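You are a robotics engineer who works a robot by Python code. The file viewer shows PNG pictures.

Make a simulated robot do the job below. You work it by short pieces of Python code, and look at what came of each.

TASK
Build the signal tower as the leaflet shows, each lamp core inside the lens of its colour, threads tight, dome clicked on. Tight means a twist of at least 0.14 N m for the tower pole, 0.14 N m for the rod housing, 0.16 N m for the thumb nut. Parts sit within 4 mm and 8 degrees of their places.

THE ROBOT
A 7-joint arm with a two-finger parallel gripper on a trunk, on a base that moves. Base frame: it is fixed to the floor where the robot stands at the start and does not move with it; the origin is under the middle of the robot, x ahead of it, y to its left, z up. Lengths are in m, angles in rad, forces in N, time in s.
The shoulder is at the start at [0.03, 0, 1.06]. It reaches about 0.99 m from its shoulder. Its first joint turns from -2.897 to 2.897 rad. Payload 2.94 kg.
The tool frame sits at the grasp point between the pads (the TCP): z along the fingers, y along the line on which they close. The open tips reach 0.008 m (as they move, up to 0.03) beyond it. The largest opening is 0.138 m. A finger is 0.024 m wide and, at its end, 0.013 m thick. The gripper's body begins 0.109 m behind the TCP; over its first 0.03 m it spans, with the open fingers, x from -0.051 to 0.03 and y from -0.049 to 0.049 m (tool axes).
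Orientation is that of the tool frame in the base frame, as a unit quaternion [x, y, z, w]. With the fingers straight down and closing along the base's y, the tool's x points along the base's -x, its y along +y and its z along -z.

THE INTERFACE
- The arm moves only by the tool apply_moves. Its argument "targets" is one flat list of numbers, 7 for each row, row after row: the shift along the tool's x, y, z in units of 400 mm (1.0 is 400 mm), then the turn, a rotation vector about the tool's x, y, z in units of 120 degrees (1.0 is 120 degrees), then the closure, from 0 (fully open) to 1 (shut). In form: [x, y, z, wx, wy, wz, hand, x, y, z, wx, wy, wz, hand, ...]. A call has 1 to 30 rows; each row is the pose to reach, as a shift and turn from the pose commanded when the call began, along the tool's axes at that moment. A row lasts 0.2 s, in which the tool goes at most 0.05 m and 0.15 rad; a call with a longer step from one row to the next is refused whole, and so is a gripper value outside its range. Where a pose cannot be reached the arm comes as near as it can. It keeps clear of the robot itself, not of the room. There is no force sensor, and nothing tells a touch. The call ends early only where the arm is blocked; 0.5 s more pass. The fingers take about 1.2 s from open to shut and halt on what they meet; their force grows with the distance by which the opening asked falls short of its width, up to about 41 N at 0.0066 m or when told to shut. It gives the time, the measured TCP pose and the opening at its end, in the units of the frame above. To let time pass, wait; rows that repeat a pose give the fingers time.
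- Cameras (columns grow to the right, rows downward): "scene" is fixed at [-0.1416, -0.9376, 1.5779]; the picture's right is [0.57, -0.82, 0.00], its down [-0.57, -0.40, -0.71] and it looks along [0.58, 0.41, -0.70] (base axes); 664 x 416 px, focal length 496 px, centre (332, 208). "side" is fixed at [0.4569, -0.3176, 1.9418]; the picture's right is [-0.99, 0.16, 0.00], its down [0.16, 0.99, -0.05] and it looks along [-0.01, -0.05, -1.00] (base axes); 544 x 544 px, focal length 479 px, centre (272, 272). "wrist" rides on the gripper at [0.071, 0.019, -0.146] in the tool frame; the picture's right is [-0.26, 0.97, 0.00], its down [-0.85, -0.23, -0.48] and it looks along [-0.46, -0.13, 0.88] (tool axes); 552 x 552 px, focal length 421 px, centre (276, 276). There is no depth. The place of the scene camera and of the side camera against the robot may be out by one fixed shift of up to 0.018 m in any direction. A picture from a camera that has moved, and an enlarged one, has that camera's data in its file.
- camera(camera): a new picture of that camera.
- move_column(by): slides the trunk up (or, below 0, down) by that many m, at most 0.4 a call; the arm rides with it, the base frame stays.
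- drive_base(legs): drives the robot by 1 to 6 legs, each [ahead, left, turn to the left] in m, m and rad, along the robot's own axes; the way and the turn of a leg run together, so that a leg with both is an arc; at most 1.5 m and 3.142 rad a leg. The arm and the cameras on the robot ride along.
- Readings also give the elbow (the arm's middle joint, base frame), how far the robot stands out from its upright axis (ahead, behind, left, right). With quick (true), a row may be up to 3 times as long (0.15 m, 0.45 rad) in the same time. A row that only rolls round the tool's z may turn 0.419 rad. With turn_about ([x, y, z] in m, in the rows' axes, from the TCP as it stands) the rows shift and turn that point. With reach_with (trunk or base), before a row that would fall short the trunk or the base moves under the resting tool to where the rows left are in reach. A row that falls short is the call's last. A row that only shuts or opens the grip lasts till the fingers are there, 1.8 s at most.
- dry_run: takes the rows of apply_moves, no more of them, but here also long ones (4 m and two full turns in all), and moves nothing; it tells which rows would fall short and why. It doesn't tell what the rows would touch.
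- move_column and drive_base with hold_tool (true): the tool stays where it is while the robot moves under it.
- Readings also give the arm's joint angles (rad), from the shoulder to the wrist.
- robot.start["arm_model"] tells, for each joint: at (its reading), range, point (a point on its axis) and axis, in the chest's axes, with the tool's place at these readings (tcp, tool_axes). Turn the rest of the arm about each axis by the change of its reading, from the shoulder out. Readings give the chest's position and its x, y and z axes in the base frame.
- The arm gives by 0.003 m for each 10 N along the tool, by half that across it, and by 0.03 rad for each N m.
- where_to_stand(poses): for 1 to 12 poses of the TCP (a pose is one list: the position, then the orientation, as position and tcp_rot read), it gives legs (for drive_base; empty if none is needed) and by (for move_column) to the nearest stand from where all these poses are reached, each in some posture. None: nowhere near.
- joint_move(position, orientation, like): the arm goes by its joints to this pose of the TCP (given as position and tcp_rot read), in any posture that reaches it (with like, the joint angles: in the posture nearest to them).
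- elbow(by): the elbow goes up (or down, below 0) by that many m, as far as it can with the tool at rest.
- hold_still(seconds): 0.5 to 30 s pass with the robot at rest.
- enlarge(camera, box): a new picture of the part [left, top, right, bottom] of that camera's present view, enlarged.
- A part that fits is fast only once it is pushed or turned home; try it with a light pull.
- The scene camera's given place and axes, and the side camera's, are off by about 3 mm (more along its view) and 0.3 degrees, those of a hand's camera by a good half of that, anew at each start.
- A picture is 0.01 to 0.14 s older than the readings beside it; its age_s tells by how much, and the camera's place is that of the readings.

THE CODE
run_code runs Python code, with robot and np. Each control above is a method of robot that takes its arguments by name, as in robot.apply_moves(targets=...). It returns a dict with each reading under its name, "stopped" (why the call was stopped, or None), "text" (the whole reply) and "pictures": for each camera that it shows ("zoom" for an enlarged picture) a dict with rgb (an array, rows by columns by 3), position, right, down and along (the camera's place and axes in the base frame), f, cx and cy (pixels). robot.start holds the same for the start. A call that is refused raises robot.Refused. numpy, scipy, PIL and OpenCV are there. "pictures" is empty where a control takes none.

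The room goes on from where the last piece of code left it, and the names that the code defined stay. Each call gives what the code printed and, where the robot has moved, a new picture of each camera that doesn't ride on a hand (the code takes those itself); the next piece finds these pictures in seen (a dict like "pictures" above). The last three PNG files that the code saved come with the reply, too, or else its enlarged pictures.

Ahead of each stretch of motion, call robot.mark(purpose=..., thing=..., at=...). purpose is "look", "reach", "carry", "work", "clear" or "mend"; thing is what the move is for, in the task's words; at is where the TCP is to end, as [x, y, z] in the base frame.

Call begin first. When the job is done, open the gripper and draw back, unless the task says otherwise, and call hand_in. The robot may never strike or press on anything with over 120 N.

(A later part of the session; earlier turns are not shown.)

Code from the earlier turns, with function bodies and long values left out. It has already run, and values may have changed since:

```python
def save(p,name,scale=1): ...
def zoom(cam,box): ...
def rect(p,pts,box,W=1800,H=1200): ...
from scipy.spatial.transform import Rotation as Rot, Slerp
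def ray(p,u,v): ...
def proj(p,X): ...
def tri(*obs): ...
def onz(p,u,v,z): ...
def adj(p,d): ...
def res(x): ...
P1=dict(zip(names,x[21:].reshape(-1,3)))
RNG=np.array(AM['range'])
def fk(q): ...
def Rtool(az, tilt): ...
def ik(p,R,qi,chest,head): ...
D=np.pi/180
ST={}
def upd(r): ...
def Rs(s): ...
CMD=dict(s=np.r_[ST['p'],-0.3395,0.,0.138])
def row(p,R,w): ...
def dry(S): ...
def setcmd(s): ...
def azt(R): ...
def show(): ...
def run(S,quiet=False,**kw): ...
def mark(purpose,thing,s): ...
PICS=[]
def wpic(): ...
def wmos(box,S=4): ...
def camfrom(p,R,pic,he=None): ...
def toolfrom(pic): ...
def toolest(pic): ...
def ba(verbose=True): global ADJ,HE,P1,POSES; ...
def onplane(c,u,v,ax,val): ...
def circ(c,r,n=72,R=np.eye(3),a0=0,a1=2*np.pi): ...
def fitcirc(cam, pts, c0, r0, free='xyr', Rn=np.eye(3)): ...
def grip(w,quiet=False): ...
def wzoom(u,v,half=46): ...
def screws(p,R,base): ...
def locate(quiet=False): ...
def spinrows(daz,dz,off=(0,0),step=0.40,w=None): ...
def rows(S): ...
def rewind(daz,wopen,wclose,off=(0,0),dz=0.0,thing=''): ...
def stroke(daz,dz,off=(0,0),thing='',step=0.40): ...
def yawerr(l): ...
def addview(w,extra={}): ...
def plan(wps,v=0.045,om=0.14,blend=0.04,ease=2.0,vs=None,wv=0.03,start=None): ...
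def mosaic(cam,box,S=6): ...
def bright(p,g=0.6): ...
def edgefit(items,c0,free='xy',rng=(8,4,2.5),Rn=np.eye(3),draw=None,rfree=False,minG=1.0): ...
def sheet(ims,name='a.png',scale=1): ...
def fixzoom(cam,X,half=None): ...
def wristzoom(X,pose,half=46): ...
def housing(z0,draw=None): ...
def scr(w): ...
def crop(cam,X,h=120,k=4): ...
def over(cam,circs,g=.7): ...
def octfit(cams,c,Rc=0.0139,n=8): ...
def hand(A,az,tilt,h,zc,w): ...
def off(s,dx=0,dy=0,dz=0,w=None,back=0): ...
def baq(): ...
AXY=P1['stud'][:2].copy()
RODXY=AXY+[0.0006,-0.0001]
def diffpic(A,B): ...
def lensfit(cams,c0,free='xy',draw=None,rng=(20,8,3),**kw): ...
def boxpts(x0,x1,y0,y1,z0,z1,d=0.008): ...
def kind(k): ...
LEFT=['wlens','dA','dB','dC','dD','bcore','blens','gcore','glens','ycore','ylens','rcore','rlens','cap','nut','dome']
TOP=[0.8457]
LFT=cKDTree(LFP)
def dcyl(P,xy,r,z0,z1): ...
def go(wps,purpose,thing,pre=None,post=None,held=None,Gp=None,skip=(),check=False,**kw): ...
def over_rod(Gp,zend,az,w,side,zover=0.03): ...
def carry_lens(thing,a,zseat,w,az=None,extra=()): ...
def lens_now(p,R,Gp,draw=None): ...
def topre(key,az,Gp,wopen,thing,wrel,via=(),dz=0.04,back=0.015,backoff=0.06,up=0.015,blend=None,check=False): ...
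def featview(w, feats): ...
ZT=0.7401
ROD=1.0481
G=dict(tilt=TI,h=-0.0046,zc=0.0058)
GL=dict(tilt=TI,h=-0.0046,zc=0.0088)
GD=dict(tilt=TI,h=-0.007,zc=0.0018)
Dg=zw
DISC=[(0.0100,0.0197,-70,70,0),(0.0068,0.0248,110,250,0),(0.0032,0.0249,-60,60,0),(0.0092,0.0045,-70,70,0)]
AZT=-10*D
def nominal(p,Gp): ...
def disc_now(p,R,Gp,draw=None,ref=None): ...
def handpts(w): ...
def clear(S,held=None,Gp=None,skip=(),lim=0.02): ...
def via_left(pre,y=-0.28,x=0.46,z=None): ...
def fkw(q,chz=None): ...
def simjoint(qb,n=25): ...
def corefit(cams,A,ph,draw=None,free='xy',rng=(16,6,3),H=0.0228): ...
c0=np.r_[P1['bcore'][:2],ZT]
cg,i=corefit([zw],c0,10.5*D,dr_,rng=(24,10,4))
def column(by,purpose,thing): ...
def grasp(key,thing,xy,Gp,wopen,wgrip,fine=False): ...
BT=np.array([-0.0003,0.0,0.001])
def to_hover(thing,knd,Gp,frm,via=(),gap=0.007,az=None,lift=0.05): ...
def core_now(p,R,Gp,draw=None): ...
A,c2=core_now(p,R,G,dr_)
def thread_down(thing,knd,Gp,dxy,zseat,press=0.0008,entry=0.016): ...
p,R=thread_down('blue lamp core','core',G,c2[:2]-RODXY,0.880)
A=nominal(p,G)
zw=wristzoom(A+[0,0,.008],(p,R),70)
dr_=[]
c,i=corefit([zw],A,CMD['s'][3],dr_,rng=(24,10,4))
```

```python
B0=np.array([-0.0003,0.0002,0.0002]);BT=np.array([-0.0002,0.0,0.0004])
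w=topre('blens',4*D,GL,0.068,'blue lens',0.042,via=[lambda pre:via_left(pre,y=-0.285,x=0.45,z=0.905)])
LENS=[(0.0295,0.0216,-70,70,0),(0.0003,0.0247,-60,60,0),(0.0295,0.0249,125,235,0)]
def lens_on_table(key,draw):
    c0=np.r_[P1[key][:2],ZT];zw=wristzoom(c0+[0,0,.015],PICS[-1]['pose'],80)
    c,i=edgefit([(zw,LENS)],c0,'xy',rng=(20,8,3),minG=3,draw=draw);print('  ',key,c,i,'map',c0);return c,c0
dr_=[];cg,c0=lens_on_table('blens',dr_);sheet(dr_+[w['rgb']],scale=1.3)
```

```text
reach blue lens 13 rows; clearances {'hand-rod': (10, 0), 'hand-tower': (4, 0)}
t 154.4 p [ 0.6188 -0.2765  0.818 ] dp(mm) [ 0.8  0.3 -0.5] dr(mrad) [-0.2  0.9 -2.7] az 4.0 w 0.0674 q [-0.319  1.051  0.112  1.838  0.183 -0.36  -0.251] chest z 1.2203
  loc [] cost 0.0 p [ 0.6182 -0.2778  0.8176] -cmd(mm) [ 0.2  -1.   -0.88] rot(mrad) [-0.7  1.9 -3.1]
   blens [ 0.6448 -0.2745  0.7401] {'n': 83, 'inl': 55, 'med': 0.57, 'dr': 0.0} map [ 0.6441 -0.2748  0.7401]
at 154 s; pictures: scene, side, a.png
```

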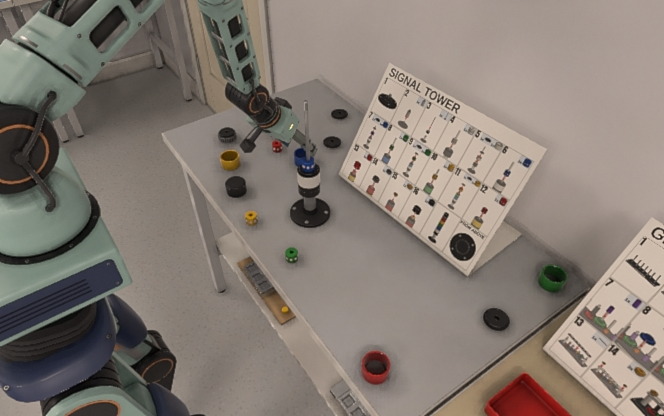

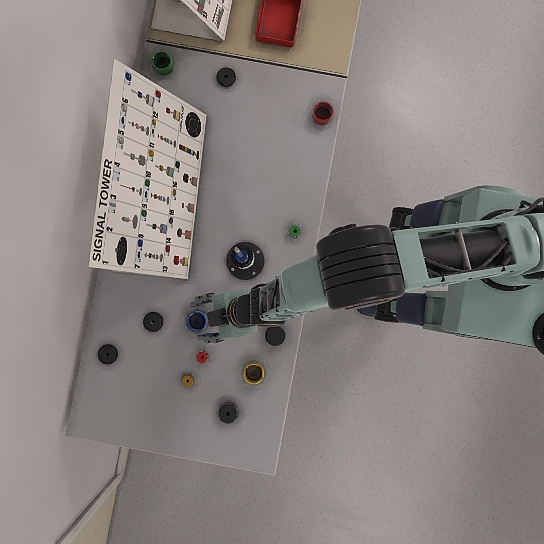

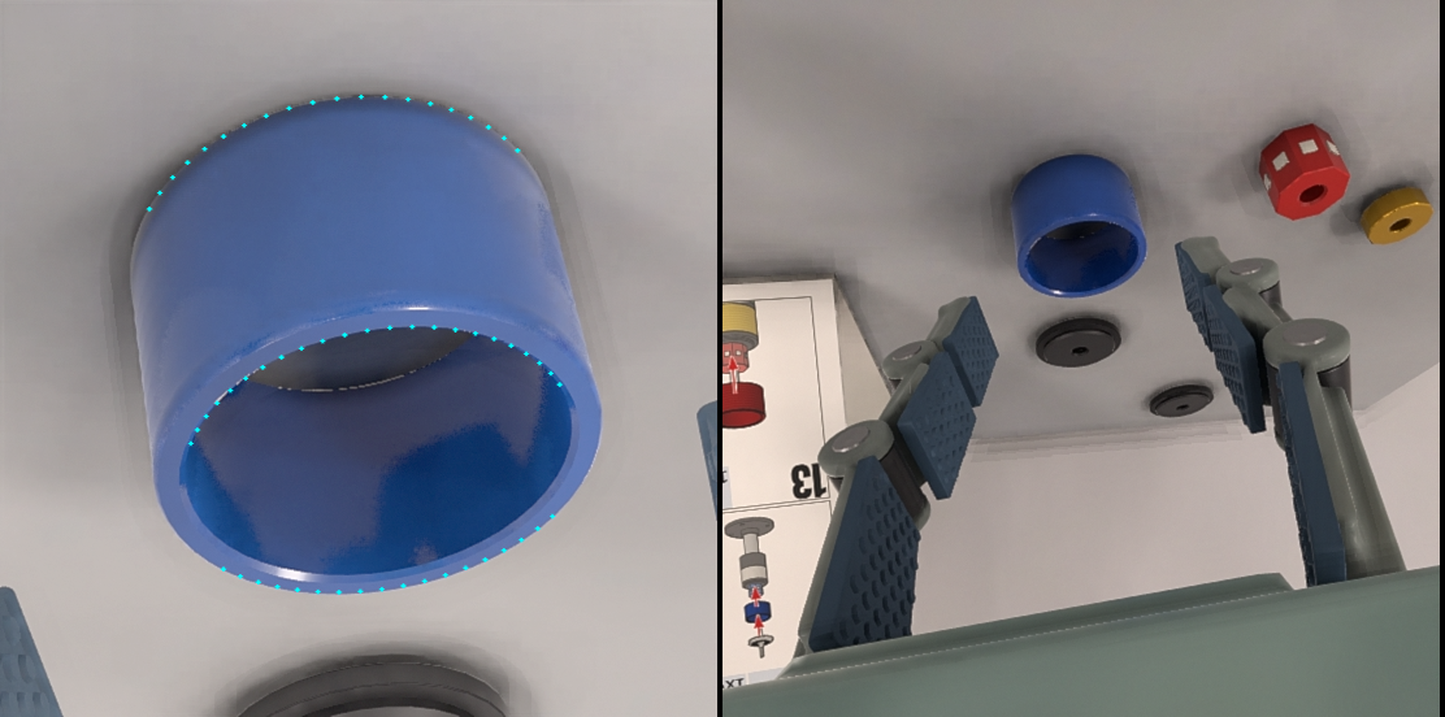

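```python
grasp('blens','blue lens',cg[:2],GL,0.064,0.0465);assert 0.049<ST['w']<0.0515
def carry_lens(thing,frm,zseat,Gp,via=(),lift=0.04,az=None):
    az=AZT if az is None else az
    top=hand(np.r_[AXY,ROD+0.035],az,w=CMD['s'][5],**Gp);end=hand(np.r_[AXY,zseat+0.006],az,w=CMD['s'][5],**Gp);end[:3]-=B0
    first=[off(CMD['s'],dz=lift)] if lift else []
    wps=first+list(via)+[off(top,dx=frm[0],dy=frm[1],dz=0.003),top,off(top,dz=-0.042)];vs=[0.035]*len(first)+[0.045]*(len(via)+1)+[0.03,0.025];bl=[0.03]*len(first)+[0.08]*len(via)+[0.05,0.02]
    if wps[-1][2]-end[2]>0.05:wps+=[off(end,dz=0.03),end];vs+=[0.04,0.018];bl+=[0.02,0.02]
    else:wps+=[end];vs+=[0.015];bl+=[0.01]
    go(wps,"carry",thing,held='lens',Gp=Gp,vs=vs,blend=bl)
    return locate()
SEAT=0.8767
p,R=carry_lens('blue lens',(0.04,0.08),SEAT,GL)
dr_=[];c,c2=lens_now(p,R,GL,dr_);sheet(dr_,scale=1.5)
```

```text
reach blue lens 6 rows; clearances {'hand-table': (9, 4)}
t 156.2 p [ 0.6321 -0.2751  0.7785] dp(mm) [-1.  -0.8 -1.1] dr(mrad) [-1.6  3.4 -5.3] az 4.0 w 0.0495 q [-0.33   1.168  0.106  1.721  0.18  -0.358 -0.251] chest z 1.2202
  carry blue lens 20 rows; clearances {'hand-tower': (11, 19), 'hand-table': (12, 0)}
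t 161.0 p [ 0.4912 -0.4023  0.9199] dp(mm) [-0.2  0.1 -1.2] dr(mrad) [-4.9 -0.5 -3.3] az -10.0 w 0.0495 q [ 0.264  0.724  0.476  2.346  0.445 -0.545 -0.614] chest z 1.2206
  loc [('s1', np.float64(0.85)), ('s3', np.float64(1.04))] cost 4.9 p [ 0.4919 -0.4028  0.9197] -cmd(mm) [ 0.55 -0.4  -1.44] rot(mrad) [-3.9 -0.3 -4.6]
  lens by wrist [ -0.09  -0.55 882.27] {'n': 82, 'inl': 67, 'med': 0.51, 'dr': 0.0} overhead [ 0.67 -0.69] {'n': 127, 'inl': 101, 'med': 0.69, 'dr': 0.0} nominal [  0.85  -0.6  881.06]
at 161 s; pictures: scene, side, a.png
```

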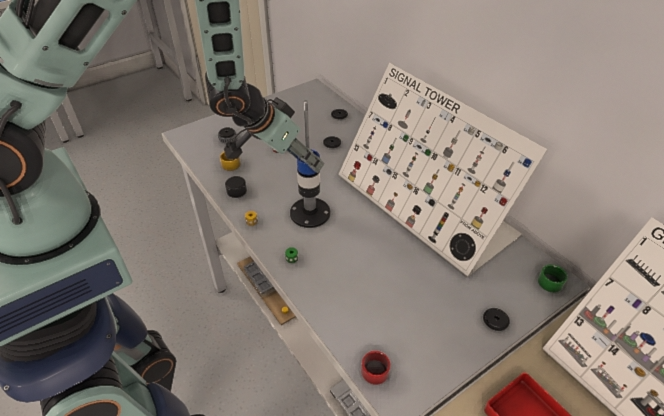

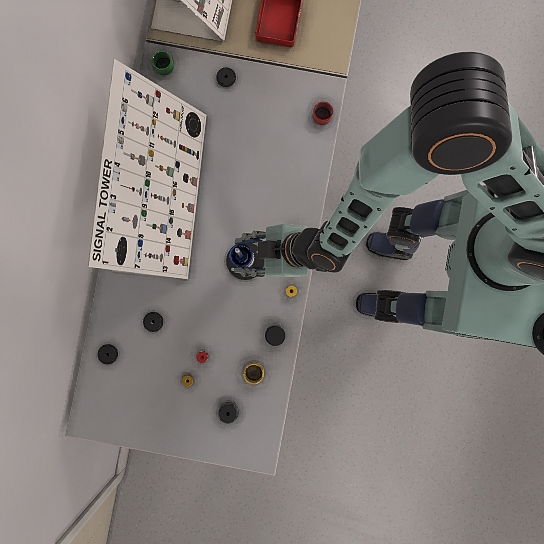

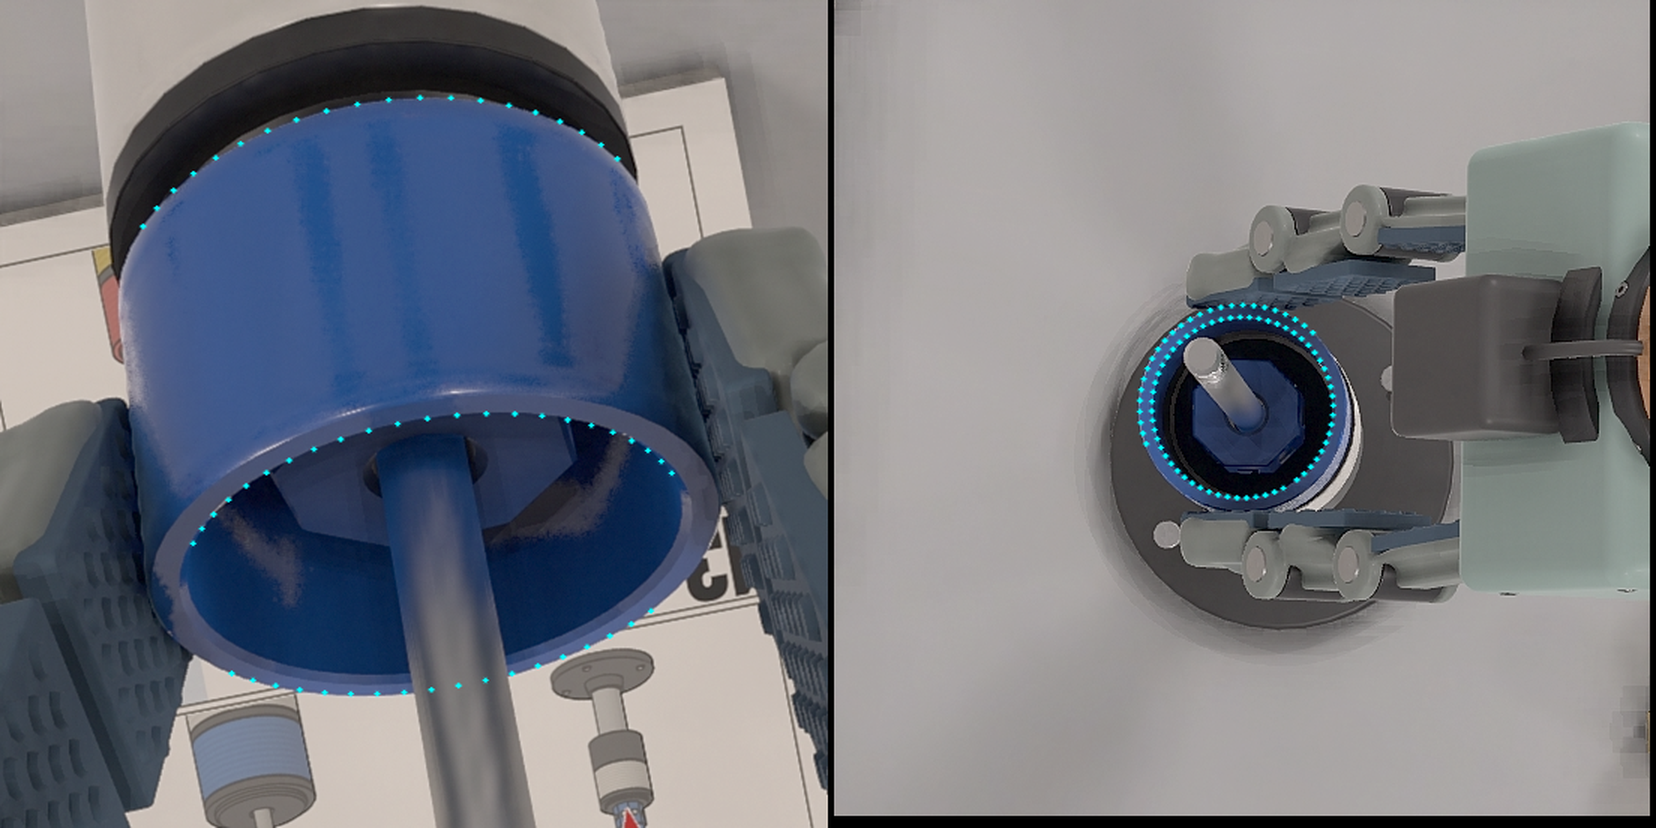

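```python
def axis_at(z):return AXY+(RODXY-AXY)*np.clip((z-0.86)/(ROD-0.86),0,1)
def seat_lens(thing,c,c2,zseat,Gp):
    d=c2[:2]-axis_at(c[2]+0.03);s=off(CMD['s'],dx=-d[0],dy=-d[1],dz=-(c[2]-0.0005-zseat)-0.0015);m=s.copy();m[2]=CMD['s'][2]-0.002
    go([m,s],"carry",thing,held='lens',Gp=Gp,v=0.004,ease=1,blend=0.001)
    p,R=locate();dr_=[];c,c2=lens_now(p,R,Gp,dr_);sheet([dr_[0],fixzoom('scene',np.r_[AXY,zseat])['rgb']],scale=1.4);return c
c=seat_lens('blue lens',c,c2,SEAT,GL)
```

```text
carry blue lens 3 rows; clearances {'hand-tower': (4, 2)}
t 161.8 p [ 0.4905 -0.4026  0.9149] dp(mm) [-0.4 -0.9  0.4] dr(mrad) [-4.9 -0.5 -3.3] az -10.0 w 0.0495 q [ 0.26   0.744  0.475  2.344  0.436 -0.56  -0.611] chest z 1.2206
  loc [('s1', np.float64(0.99)), ('s3', np.float64(1.04))] cost 0.3 p [ 0.4908 -0.4014  0.9148] -cmd(mm) [-0.1   0.32  0.23] rot(mrad) [-4.2 -0.  -3.4]
  lens by wrist [ -1.14   0.78 877.32] {'n': 84, 'inl': 69, 'med': 0.45, 'dr': 0.0} overhead [0.08 0.38] {'n': 127, 'inl': 102, 'med': 0.53, 'dr': 0.0} nominal [ -0.3    0.79 876.16]
at 162 s; pictures: scene, side, a.png
```

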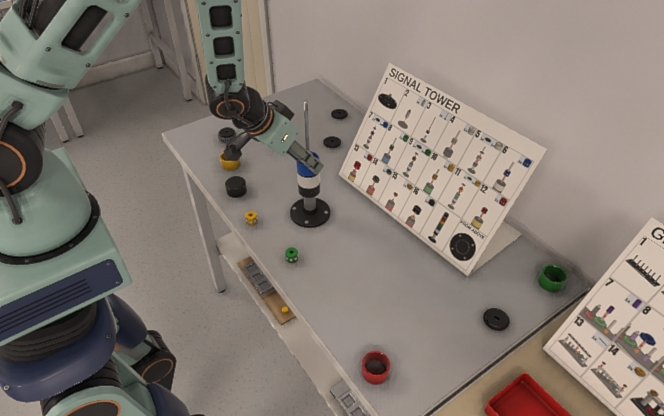

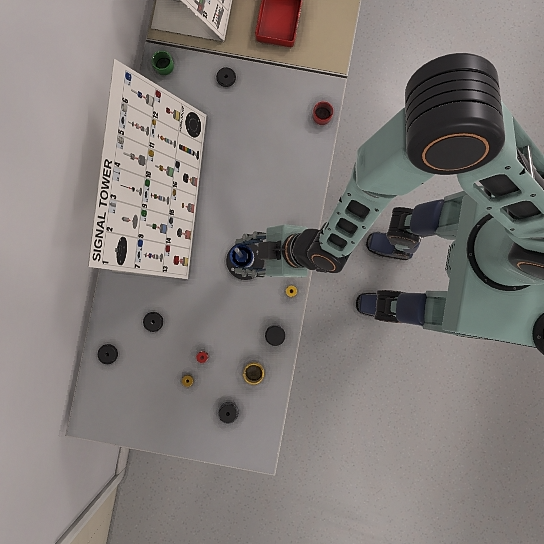

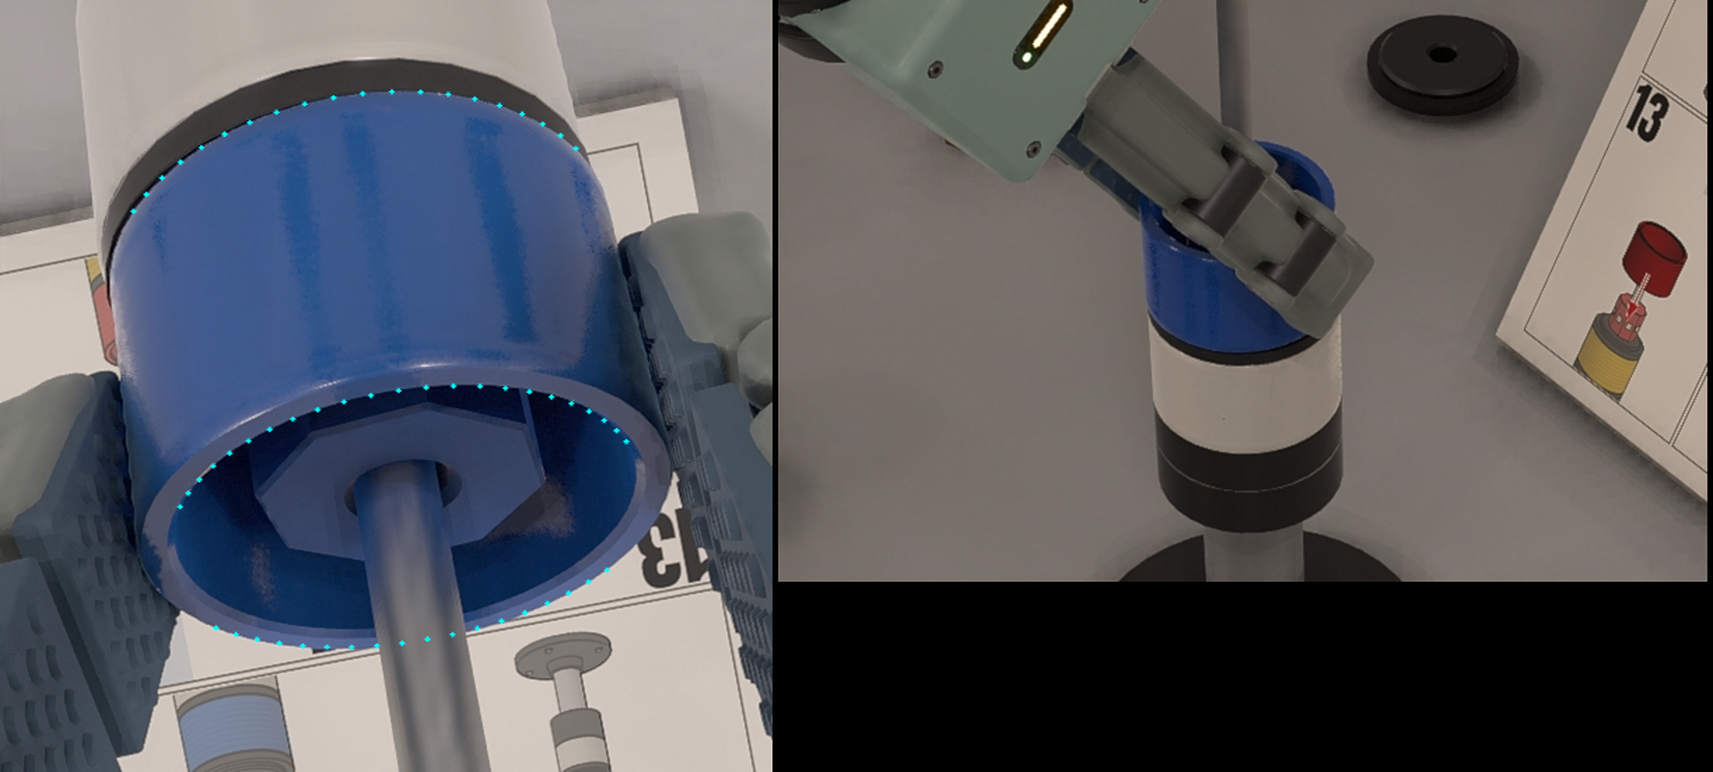

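```python
TOP[0]=0.9067
def jac(q,chz):
    p_,R_,pts=fkw(q,chz);J=np.zeros((6,7))
    for i in range(7):
        dq=q.copy();dq[i]+=1e-5;p2,R2,_=fkw(dq,chz);J[:3,i]=(p2-p_)/1e-5;J[3:,i]=Rot.from_matrix(R2@R_.T).as_rotvec()/1e-5
    return p_,R_,J,pts
def emul(S,q=None,chz=None):
    q=ST['q'].copy() if q is None else q.copy();out=[]
    for s in S:
        for it in range(4):
            p_,R_,J,pts=jac(q,chz);e=np.r_[s[:3]-p_,Rot.from_matrix(Rs(s)@R_.T).as_rotvec()]
            q=np.clip(q+J.T@np.linalg.solve(J@J.T+1e-5*np.eye(6),e),RNG[:,0],RNG[:,1])
        pts=fkw(q,chz)[2];fa=pts[3]+(pts[5]-pts[3])*np.linspace(0,1,20)[:,None]
        out.append((q.copy(),dcyl(fa,AXY,.004,.74,ROD)-.055,LFT.query(fa)[0].min()-.055,pts[3]))
    return out
for az in [-2,-8,-14]:
    g=hand(np.r_[P1['dB'][:2],ZT],az*D,w=0.068,**GD);pre=off(g,dz=0.04,back=0.015);s0=off(CMD['s'],w=0.066)
    S=plan([off(s0,dz=0.015,back=0.06),via_left(pre,y=-0.27,x=0.45,z=0.94),pre,g],start=s0,blend=[0.02,0.08,0.001]);E=emul(S)
    print(az,clear(S,skip=['dB'],lim=0.04),'forearm',min(e[1] for e in E).round(3),E[-1][0],E[-1][3])
```

```text
-2 {'hand-rod': (22, 0), 'hand-tower': (1, 0), 'hand-table': (1, 13)} forearm 0.059 [-0.3616  1.3358  0.0669  1.2414  1.1176 -0.1073 -1.0912] [ 0.3717 -0.3113  1.2713]
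-8 {'hand-rod': (22, 0), 'hand-tower': (1, 0), 'hand-table': (1, 13)} forearm 0.068 [-0.3378  1.3473  0.1556  1.2263  1.367  -0.2294 -1.3058] [ 0.3724 -0.3168  1.2674]
-14 {'hand-rod': (22, 0), 'hand-tower': (1, 0), 'hand-table': (1, 13)} forearm 0.074 [-0.2936  1.374   0.2826  1.1989  1.4157 -0.378  -1.3569] [ 0.3734 -0.3285  1.2588]
at 162 s; pictures: none, as the robot has not moved
```

```python
w=topre('dB',-4*D,GD,0.068,'divider disc',0.066,via=[lambda pre:via_left(pre,y=-0.27,x=0.45,z=0.94)])
def disc_on_table(key,draw):
    # the hand's true pose from the disc: its centre is known from overhead, its size gives the distance
    c0=np.r_[DXY[key],ZT];zw=wristzoom(c0+[0,0,.005],PICS[-1]['pose'],62)
    c,i=edgefit([(zw,DISC[1:2])],c0,'xy',rng=(24,10,4),minG=3);c,i=edgefit([(zw,DISC[1:3])],c,'xy',rng=(6,3),minG=3)
    c3,i3=edgefit([(zw,[(0.0068,0.0249,95,265,0),(0.0032,0.0250,-70,70,0),(0.0092,0.0045,-60,60,0)])],c,'xyz',rng=(4,3),minG=3,draw=draw)
    print('  ',key,'xy-fit',((c-c0)*1e3).round(2),i,'xyz-fit',((c3-c0)*1e3).round(2),i3);return c,c3,c0
DXY={'dA':np.array([0.8758,-0.2288]),'dB':np.array([0.7526,-0.2902]),'dD':np.array([0.4777,-0.8764])}
dr_=[];c,c3,c0=disc_on_table('dB',dr_);sheet(dr_+[w['rgb']],scale=1.3)
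```

```text
reach divider disc 17 rows; clearances {'hand-tower': (1, 0)}
t 166.4 p [ 0.7291 -0.2882  0.8103] dp(mm) [ 0.8  0.6 -1.2] dr(mrad) [ 1.6  5.3 -1.1] az -4.0 w 0.068 q [-0.363  1.215  0.084  1.372  1.203 -0.147 -1.138] chest z 1.2198
  loc [] cost 0.0 p [ 0.7289 -0.2888  0.8105] -cmd(mm) [ 0.56 -0.06 -1.02] rot(mrad) [ 2.4  4.1 -1.9]
   dB xy-fit [-0.06 -0.34  0.  ] {'n': 65, 'inl': 61, 'med': 0.46, 'dr': 0.0} xyz-fit [ 0.82 -0.53 -0.84] {'n': 107, 'inl': 84, 'med': 0.5, 'dr': 0.0}
at 166 s; pictures: scene, side, a.png
```

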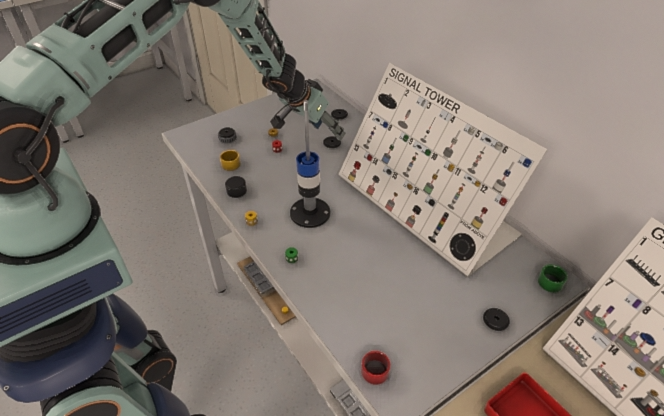

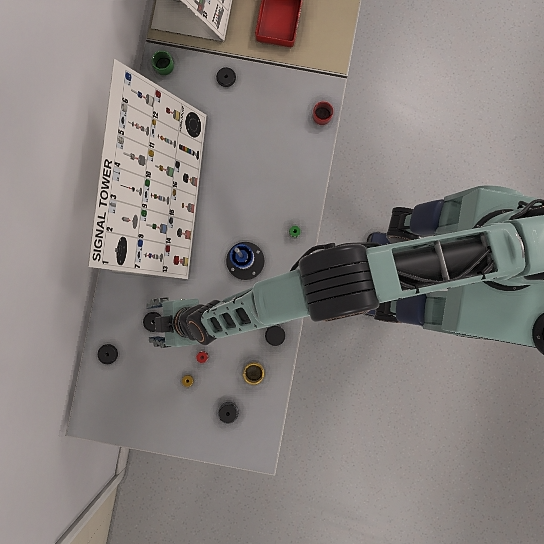

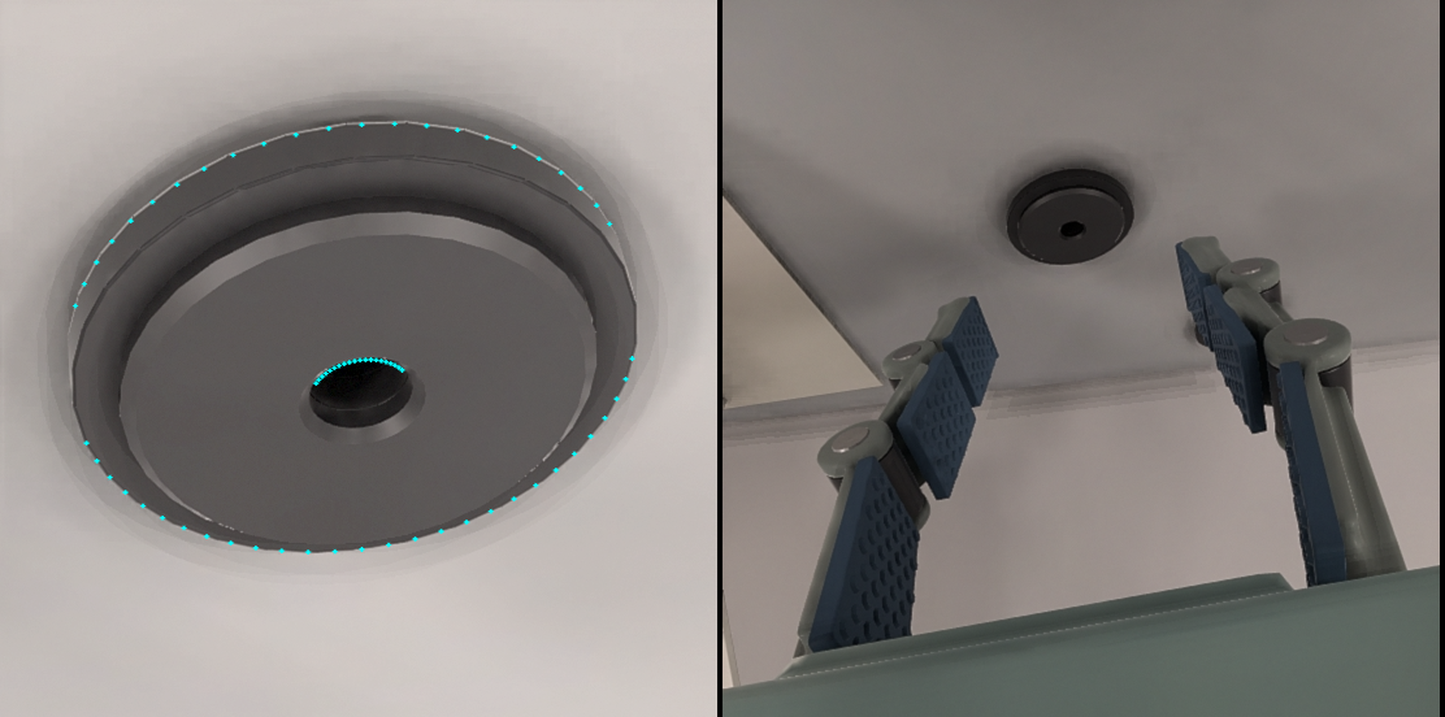

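```python
def go(wps,purpose,thing,pre=None,post=None,held=None,Gp=None,skip=(),check=False,**kw):
    start=None if pre is None else np.array(pre[-1])
    S=plan(wps,start=start,**kw)
    if pre is not None:S=np.vstack([pre,S])
    if post is not None:S=np.vstack([S,post])
    t=dry(S);cl=clear(S,held,Gp,skip);E=emul(S);fa=min(min(e[1],e[2]) for e in E)
    print(' ',purpose,thing,len(S),'rows; clearances',cl,'forearm',round(fa*1e3),'q end',E[-1][0].round(2))
    if 'every row' not in t:print(t);raise RuntimeError('dry')
    if fa<0.02 or any(d<(0 if k in('hand-table','hand-tower') else 5) for k,(d,i) in cl.items()):raise RuntimeError('clearance')
    if check:return S
    mark(purpose,thing,S[-1]);run(S);return S
grasp('dB','divider disc',(c[:2]+c3[:2])/2,dict(GD,zc=0.0016),0.064,0.046,fine=True);assert 0.049<ST['w']<0.051
p,R=PICS[-1]['pose'];zg=wristzoom(c0+[0,0,.005],(p,R),85);sheet([bright(zg)['rgb'],bright(Dg)['rgb']],scale=1.4)
```

```text
reach divider disc 7 rows; clearances {'hand-table': (2, 6)} forearm 64 q end [-0.38  1.33  0.05  1.24  1.23 -0.12 -1.16]
t 169.0 p [ 0.7432 -0.2908  0.7725] dp(mm) [-0.2 -0.9 -0. ] dr(mrad) [-0.3  3.4  4.7] az -4.0 w 0.0502 q [-0.398  1.333  0.019  1.232  1.255 -0.096 -1.155] chest z 1.2198
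at 169 s; pictures: scene, side, a.png
```

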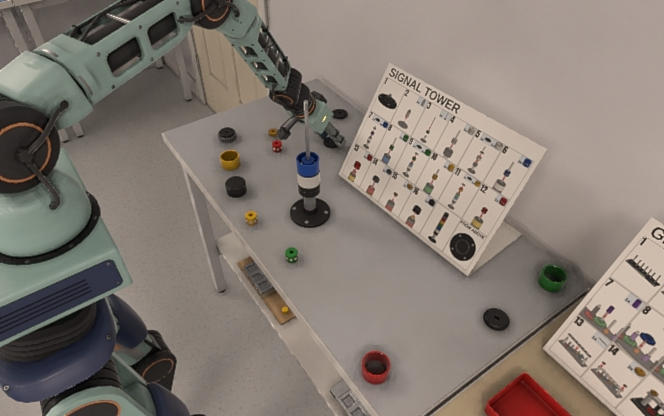

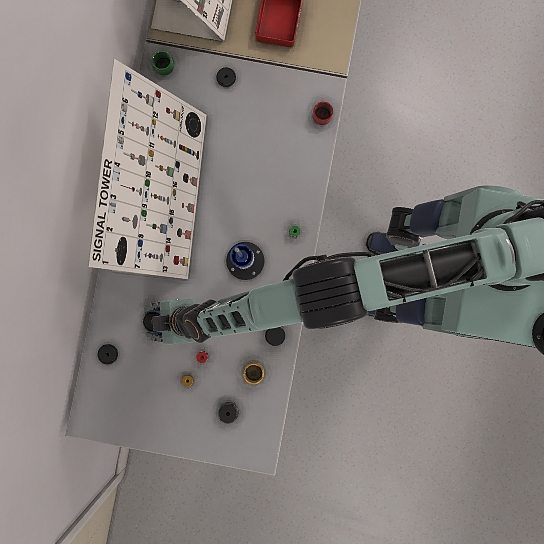

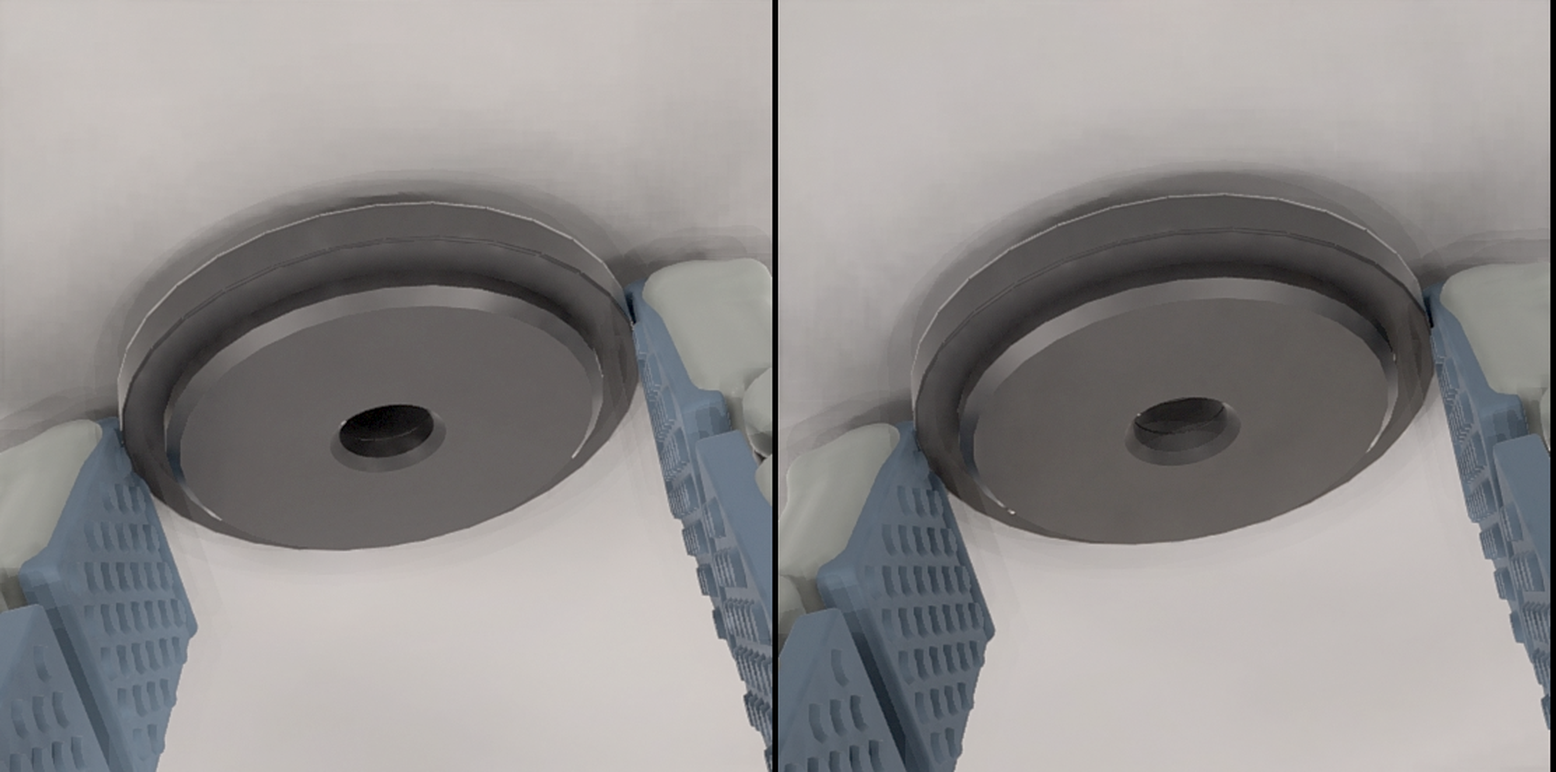

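```python
p,R=to_hover('divider disc','disc',GD,(0.06,0.06))
dr_=[];c,c2,zt=disc_now(p,R,GD,dr_)
dr_.append(over(crop(zt,np.r_[RODXY,ROD],40,8),[(np.r_[RODXY,ROD],0.0029)],.5));sheet(dr_)
```

```text
carry divider disc 16 rows; clearances {'hand-table': (4, 0)} forearm 66 q end [-0.03  0.17  0.15  2.33  2.33 -0.05 -2.33]
t 173.0 p [ 0.4941 -0.4046  1.0865] dp(mm) [-0.1 -1.9  0.2] dr(mrad) [-0.5 -2.8  2.3] az -10.0 w 0.0502 q [-0.801  0.215 -0.675  2.332  1.393  0.129 -1.339] chest z 1.2204
  disc by wrist [  -0.6    -1.94 1055.61] {'n': 64, 'inl': 55, 'med': 0.51, 'dr': 0.0} overhead [ 1.25 -1.06] {'n': 151, 'inl': 124, 'med': 0.43, 'dr': 0.0} nominal [   0.03   -2.07 1054.92]
at 173 s; pictures: scene, side, a.png
```

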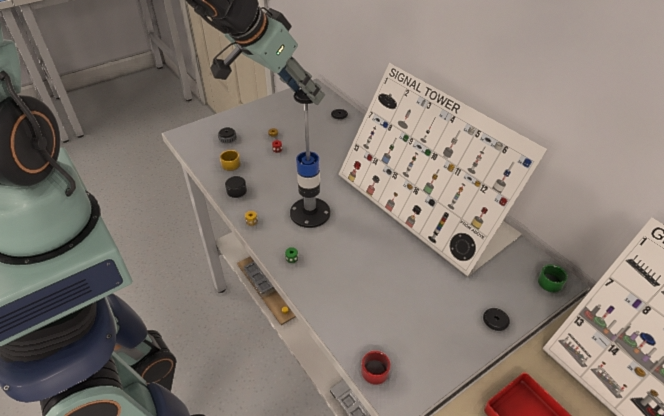

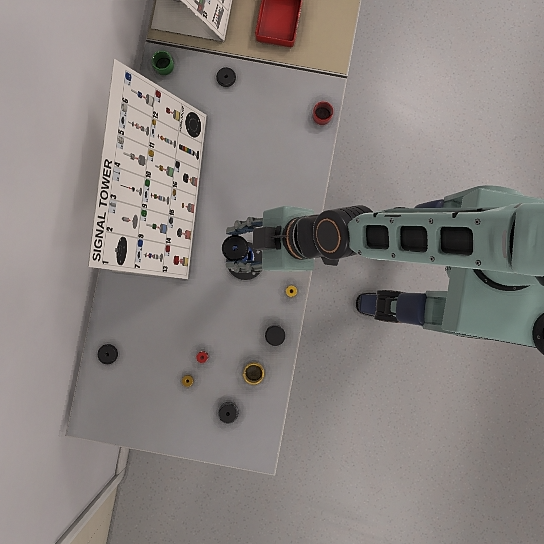

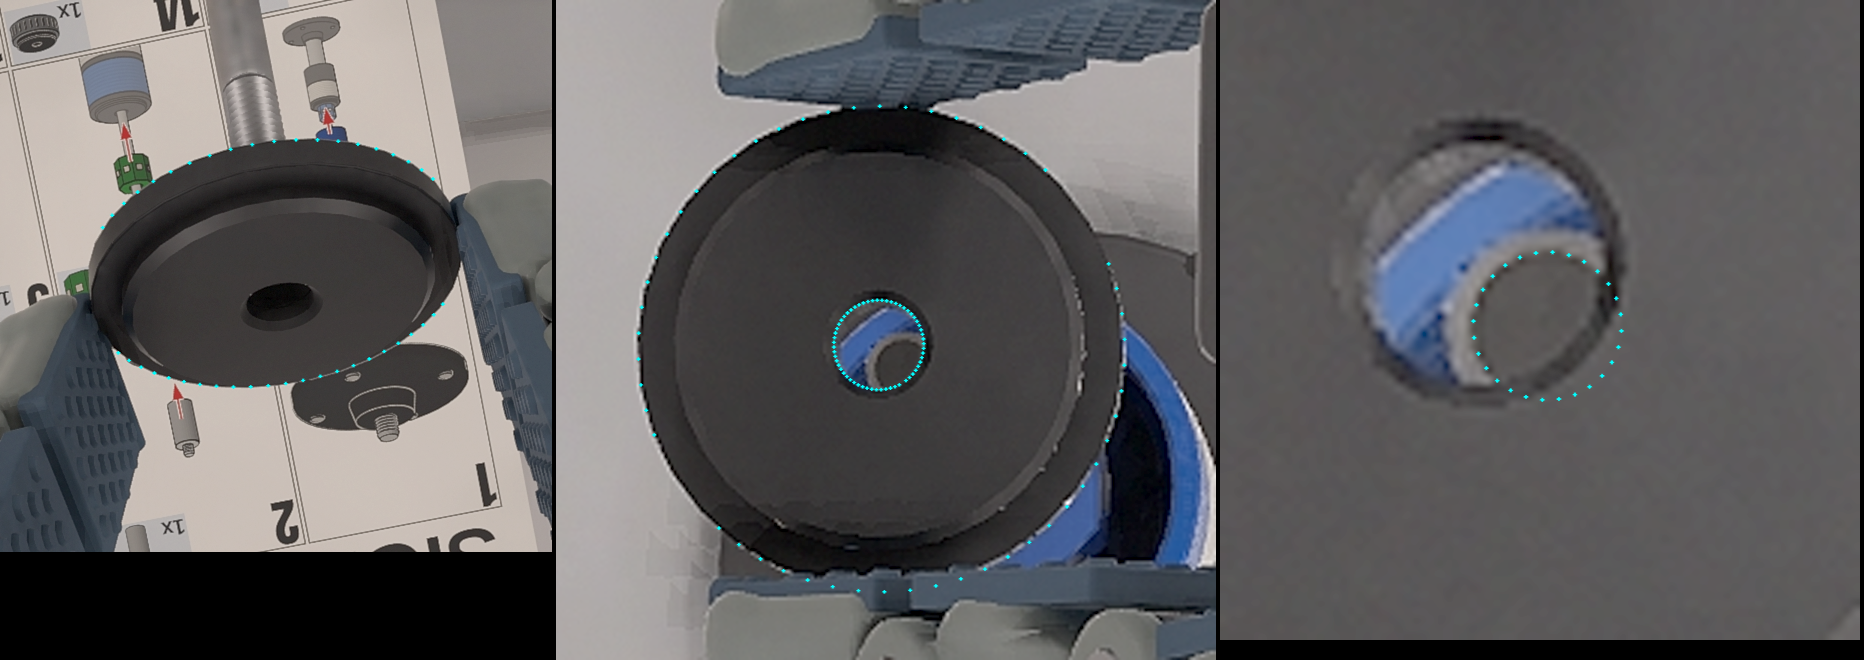

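```python
p,R=thread_down('divider disc','disc',GD,c2[:2]-RODXY,0.9040,press=0.0012)
dr_=[];c,c2,zt=disc_now(p,R,GD,dr_);sheet([dr_[0],fixzoom('scene',np.r_[AXY,0.90])['rgb']],scale=1.5)
```

```text
carry divider disc 11 rows; clearances {'hand-tower': (1, 10)} forearm 140 q end [-0.86  0.79 -0.75  2.35  2.5   0.6  -2.19]
t 175.4 p [ 0.4934 -0.4023  0.9359] dp(mm) [ 0.4 -0.6  1.9] dr(mrad) [-1.1 -9.1  2.3] az -10.0 w 0.0502 q [-0.89   0.81  -0.782  2.354  2.487  0.62  -2.161] chest z 1.2207
  loc [('s3', np.float64(0.99))] cost 0.2 p [ 0.493  -0.4019  0.9361] -cmd(mm) [-0.01 -0.28  2.1 ] rot(mrad) [-0.4 -9.2  2.2]
  disc by wrist [ -2.91   1.4  906.36] {'n': 54, 'inl': 28, 'med': 1.06, 'dr': 0.0} overhead [-0.62  0.94] {'n': 119, 'inl': 38, 'med': 1.93, 'dr': 0.0} nominal [ -1.06   0.78 904.5 ]
at 175 s; pictures: scene, side, a.png
```

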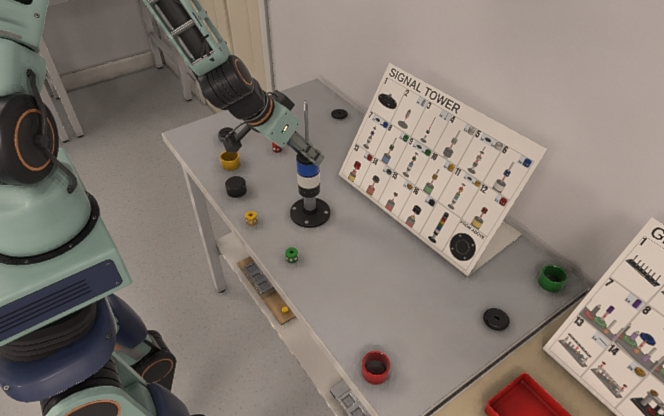

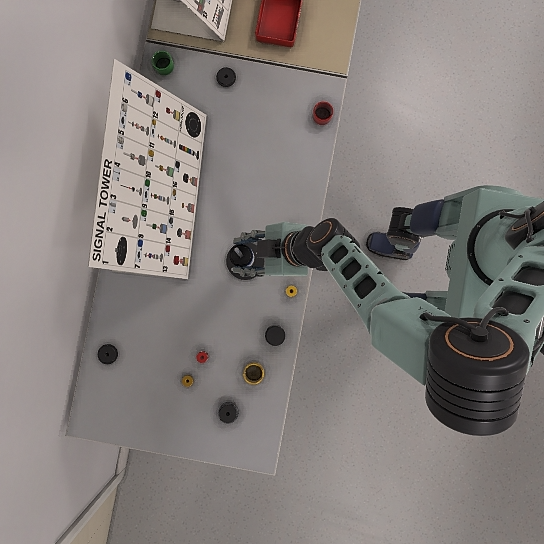

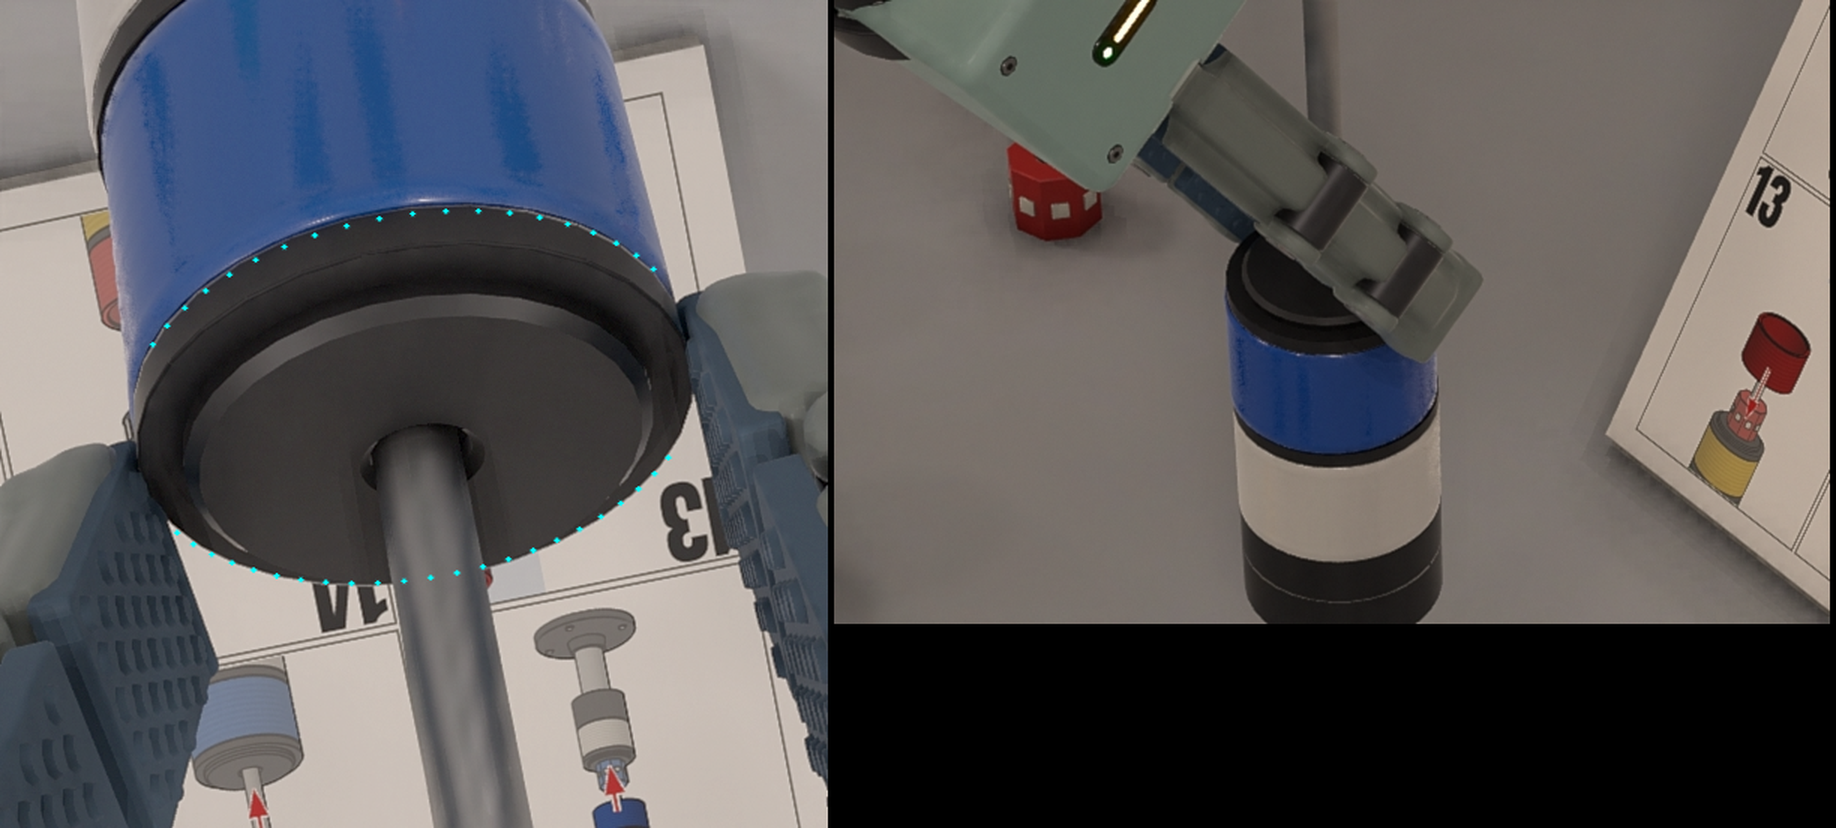

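```python
TOP[0]=0.914
w=topre('gcore',-12.5*D,G,0.044,'green lamp core',0.064,via=[],backoff=0.065,up=0.012)
def core_on_table(key,draw):
    c0=np.r_[P1[key][:2],ZT];zw=wristzoom(c0+[0,0,.012],PICS[-1]['pose'],60)
    c,i=corefit([zw],c0,CMD['s'][3],draw,rng=(24,10,4));print('  ',key,((c-c0)*1e3).round(2),i);return c,c0
dr_=[];cg,c0=core_on_table('gcore',dr_);sheet(dr_+[w['rgb'],fixzoom('scene',np.r_[AXY,0.89])['rgb']])
```

```text
reach green lamp core 9 rows; clearances {'hand-tower': (0, 0)} forearm 140 q end [-0.7   1.35 -0.63  2.55  2.85  1.3  -2.38]
would fall short: row 5, 6, 7, 8, 9 (row 5: joint 4 at its end (1 is at the shoulder); short by 0.012 m and 0.0 rad; another posture of the arm reaches the last pose; with reach_with the robot looks for a place from which the rows are in reach)
Traceback (most recent call last):
  File "code76", line 3, in <module>
    w=topre('gcore',-12.5*D,G,0.044,'green lamp core',0.064,via=[],backoff=0.065,up=0.012)
  File "code52", line 9, in topre
    go(wps,"reach",thing,pre=[s0],check=True,**kw)
    ~~^^^^^^^^^^^^^^^^^^^^^^^^^^^^^^^^^^^^^^^^^^^^
  File "code73", line 9, in go
    if 'every row' not in t:print(t);raise RuntimeError('dry')
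                                     ^^^^^^^^^^^^^^^^^^^^^^^^^
RuntimeError: dry
at 175 s; pictures: scene, side
```

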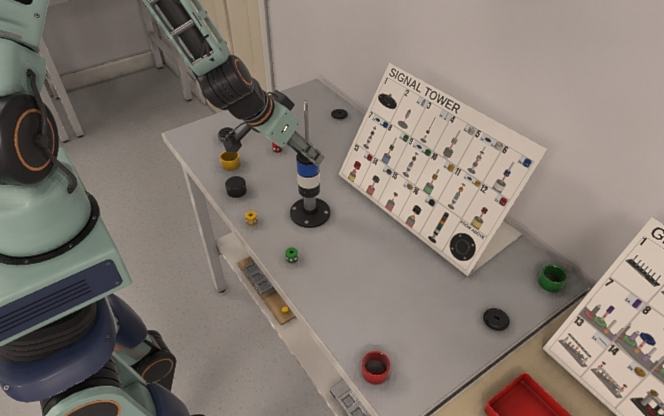

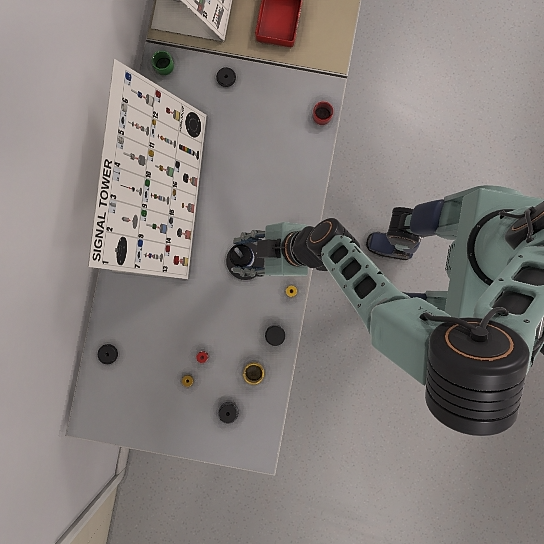

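```python
for az in [32.5,-57.5]:
    try: topre('gcore',az*D,G,0.044,'green lamp core',0.064,via=[],backoff=0.06,up=0.005,check=True,back=0.008)
    except RuntimeError as e:print(az,e)
```

```text
reach green lamp core 11 rows; clearances {'hand-tower': (0, 0)} forearm 140 q end [-0.41  1.4  -0.85  2.28  2.12  1.52 -2.91]
  reach green lamp core 11 rows; clearances {'hand-tower': (0, 0)} forearm 140 q end [-1.26  1.34 -0.75  2.41  2.86  0.46 -1.22]
at 175 s; pictures: scene, side
```

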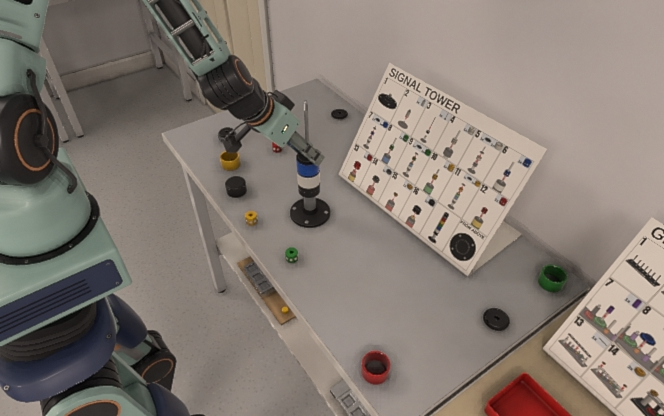

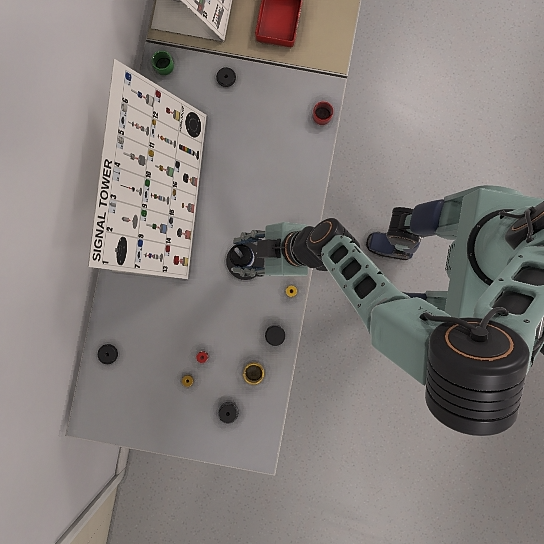

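```python
def whole(key,az,Gp,frm,zseat,via=(),backoff=0.06,up=0.005,back=0.008,azt=None,via2=()):
    azt=AZT if azt is None else azt
    g=hand(np.r_[P1[key][:2],ZT],az,w=0.05,**Gp);pre=off(g,dz=0.04,back=back);s0=CMD['s'].copy()
    A=plan([off(s0,dz=up,back=backoff)]+[v(pre) for v in via]+[pre,g],blend=[0.02]+[0.08]*len(via)+[0.001])
    hv=hand(np.r_[AXY,ROD+0.007],azt,w=0.05,**Gp);end=hand(np.r_[AXY,zseat],azt,w=0.05,**Gp)
    B=plan([off(g,dz=0.05)]+list(via2)+[off(hv,dx=frm[0],dy=frm[1],dz=0.024),off(hv,dz=0.014),end],start=g,blend=[0.04]+[0.08]*len(via2)+[0.05,0.012])
    S=np.vstack([A,B]);E=emul(S);Q=np.array([e[0] for e in E])
    print(key,round(az/D),dry(S)[:150]);print('   at grasp',Q[len(A)-1].round(2),'end',Q[-1].round(2),'min',Q.min(0).round(2),'max',Q.max(0).round(2))
for az in [32.5,-57.5]:whole('gcore',az*D,G,(-0.03,-0.06) if az>0 else (-0.05,-0.03),0.914)
```

```text
gcore 32 every row is in reach
   at grasp [-0.39  1.48 -0.78  2.21  2.2   1.49 -2.91] end [-1.16  1.04 -1.12  2.37  2.28  0.84 -1.75] min [-1.4   0.66 -1.58  2.21  1.58  0.63 -2.91] max [-0.39  1.48 -0.78  2.55  2.55  1.52 -1.37]
gcore -58 would fall short: row 16, 17, 18 (row 16: joint 4 at its end (1 is at the shoulder); short by 0.011 m and 0.035 rad; another posture of the arm reache
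   at grasp [-1.26  1.49 -0.72  2.32  2.86  0.49 -1.12] end [-1.12  0.98 -1.06  2.37  2.29  0.78 -1.82] min [-1.48  0.57 -1.63  2.32  1.54  0.46 -2.22] max [-0.9   1.49 -0.72  2.57  2.86  0.78 -1.12]
at 175 s; pictures: scene, side
```

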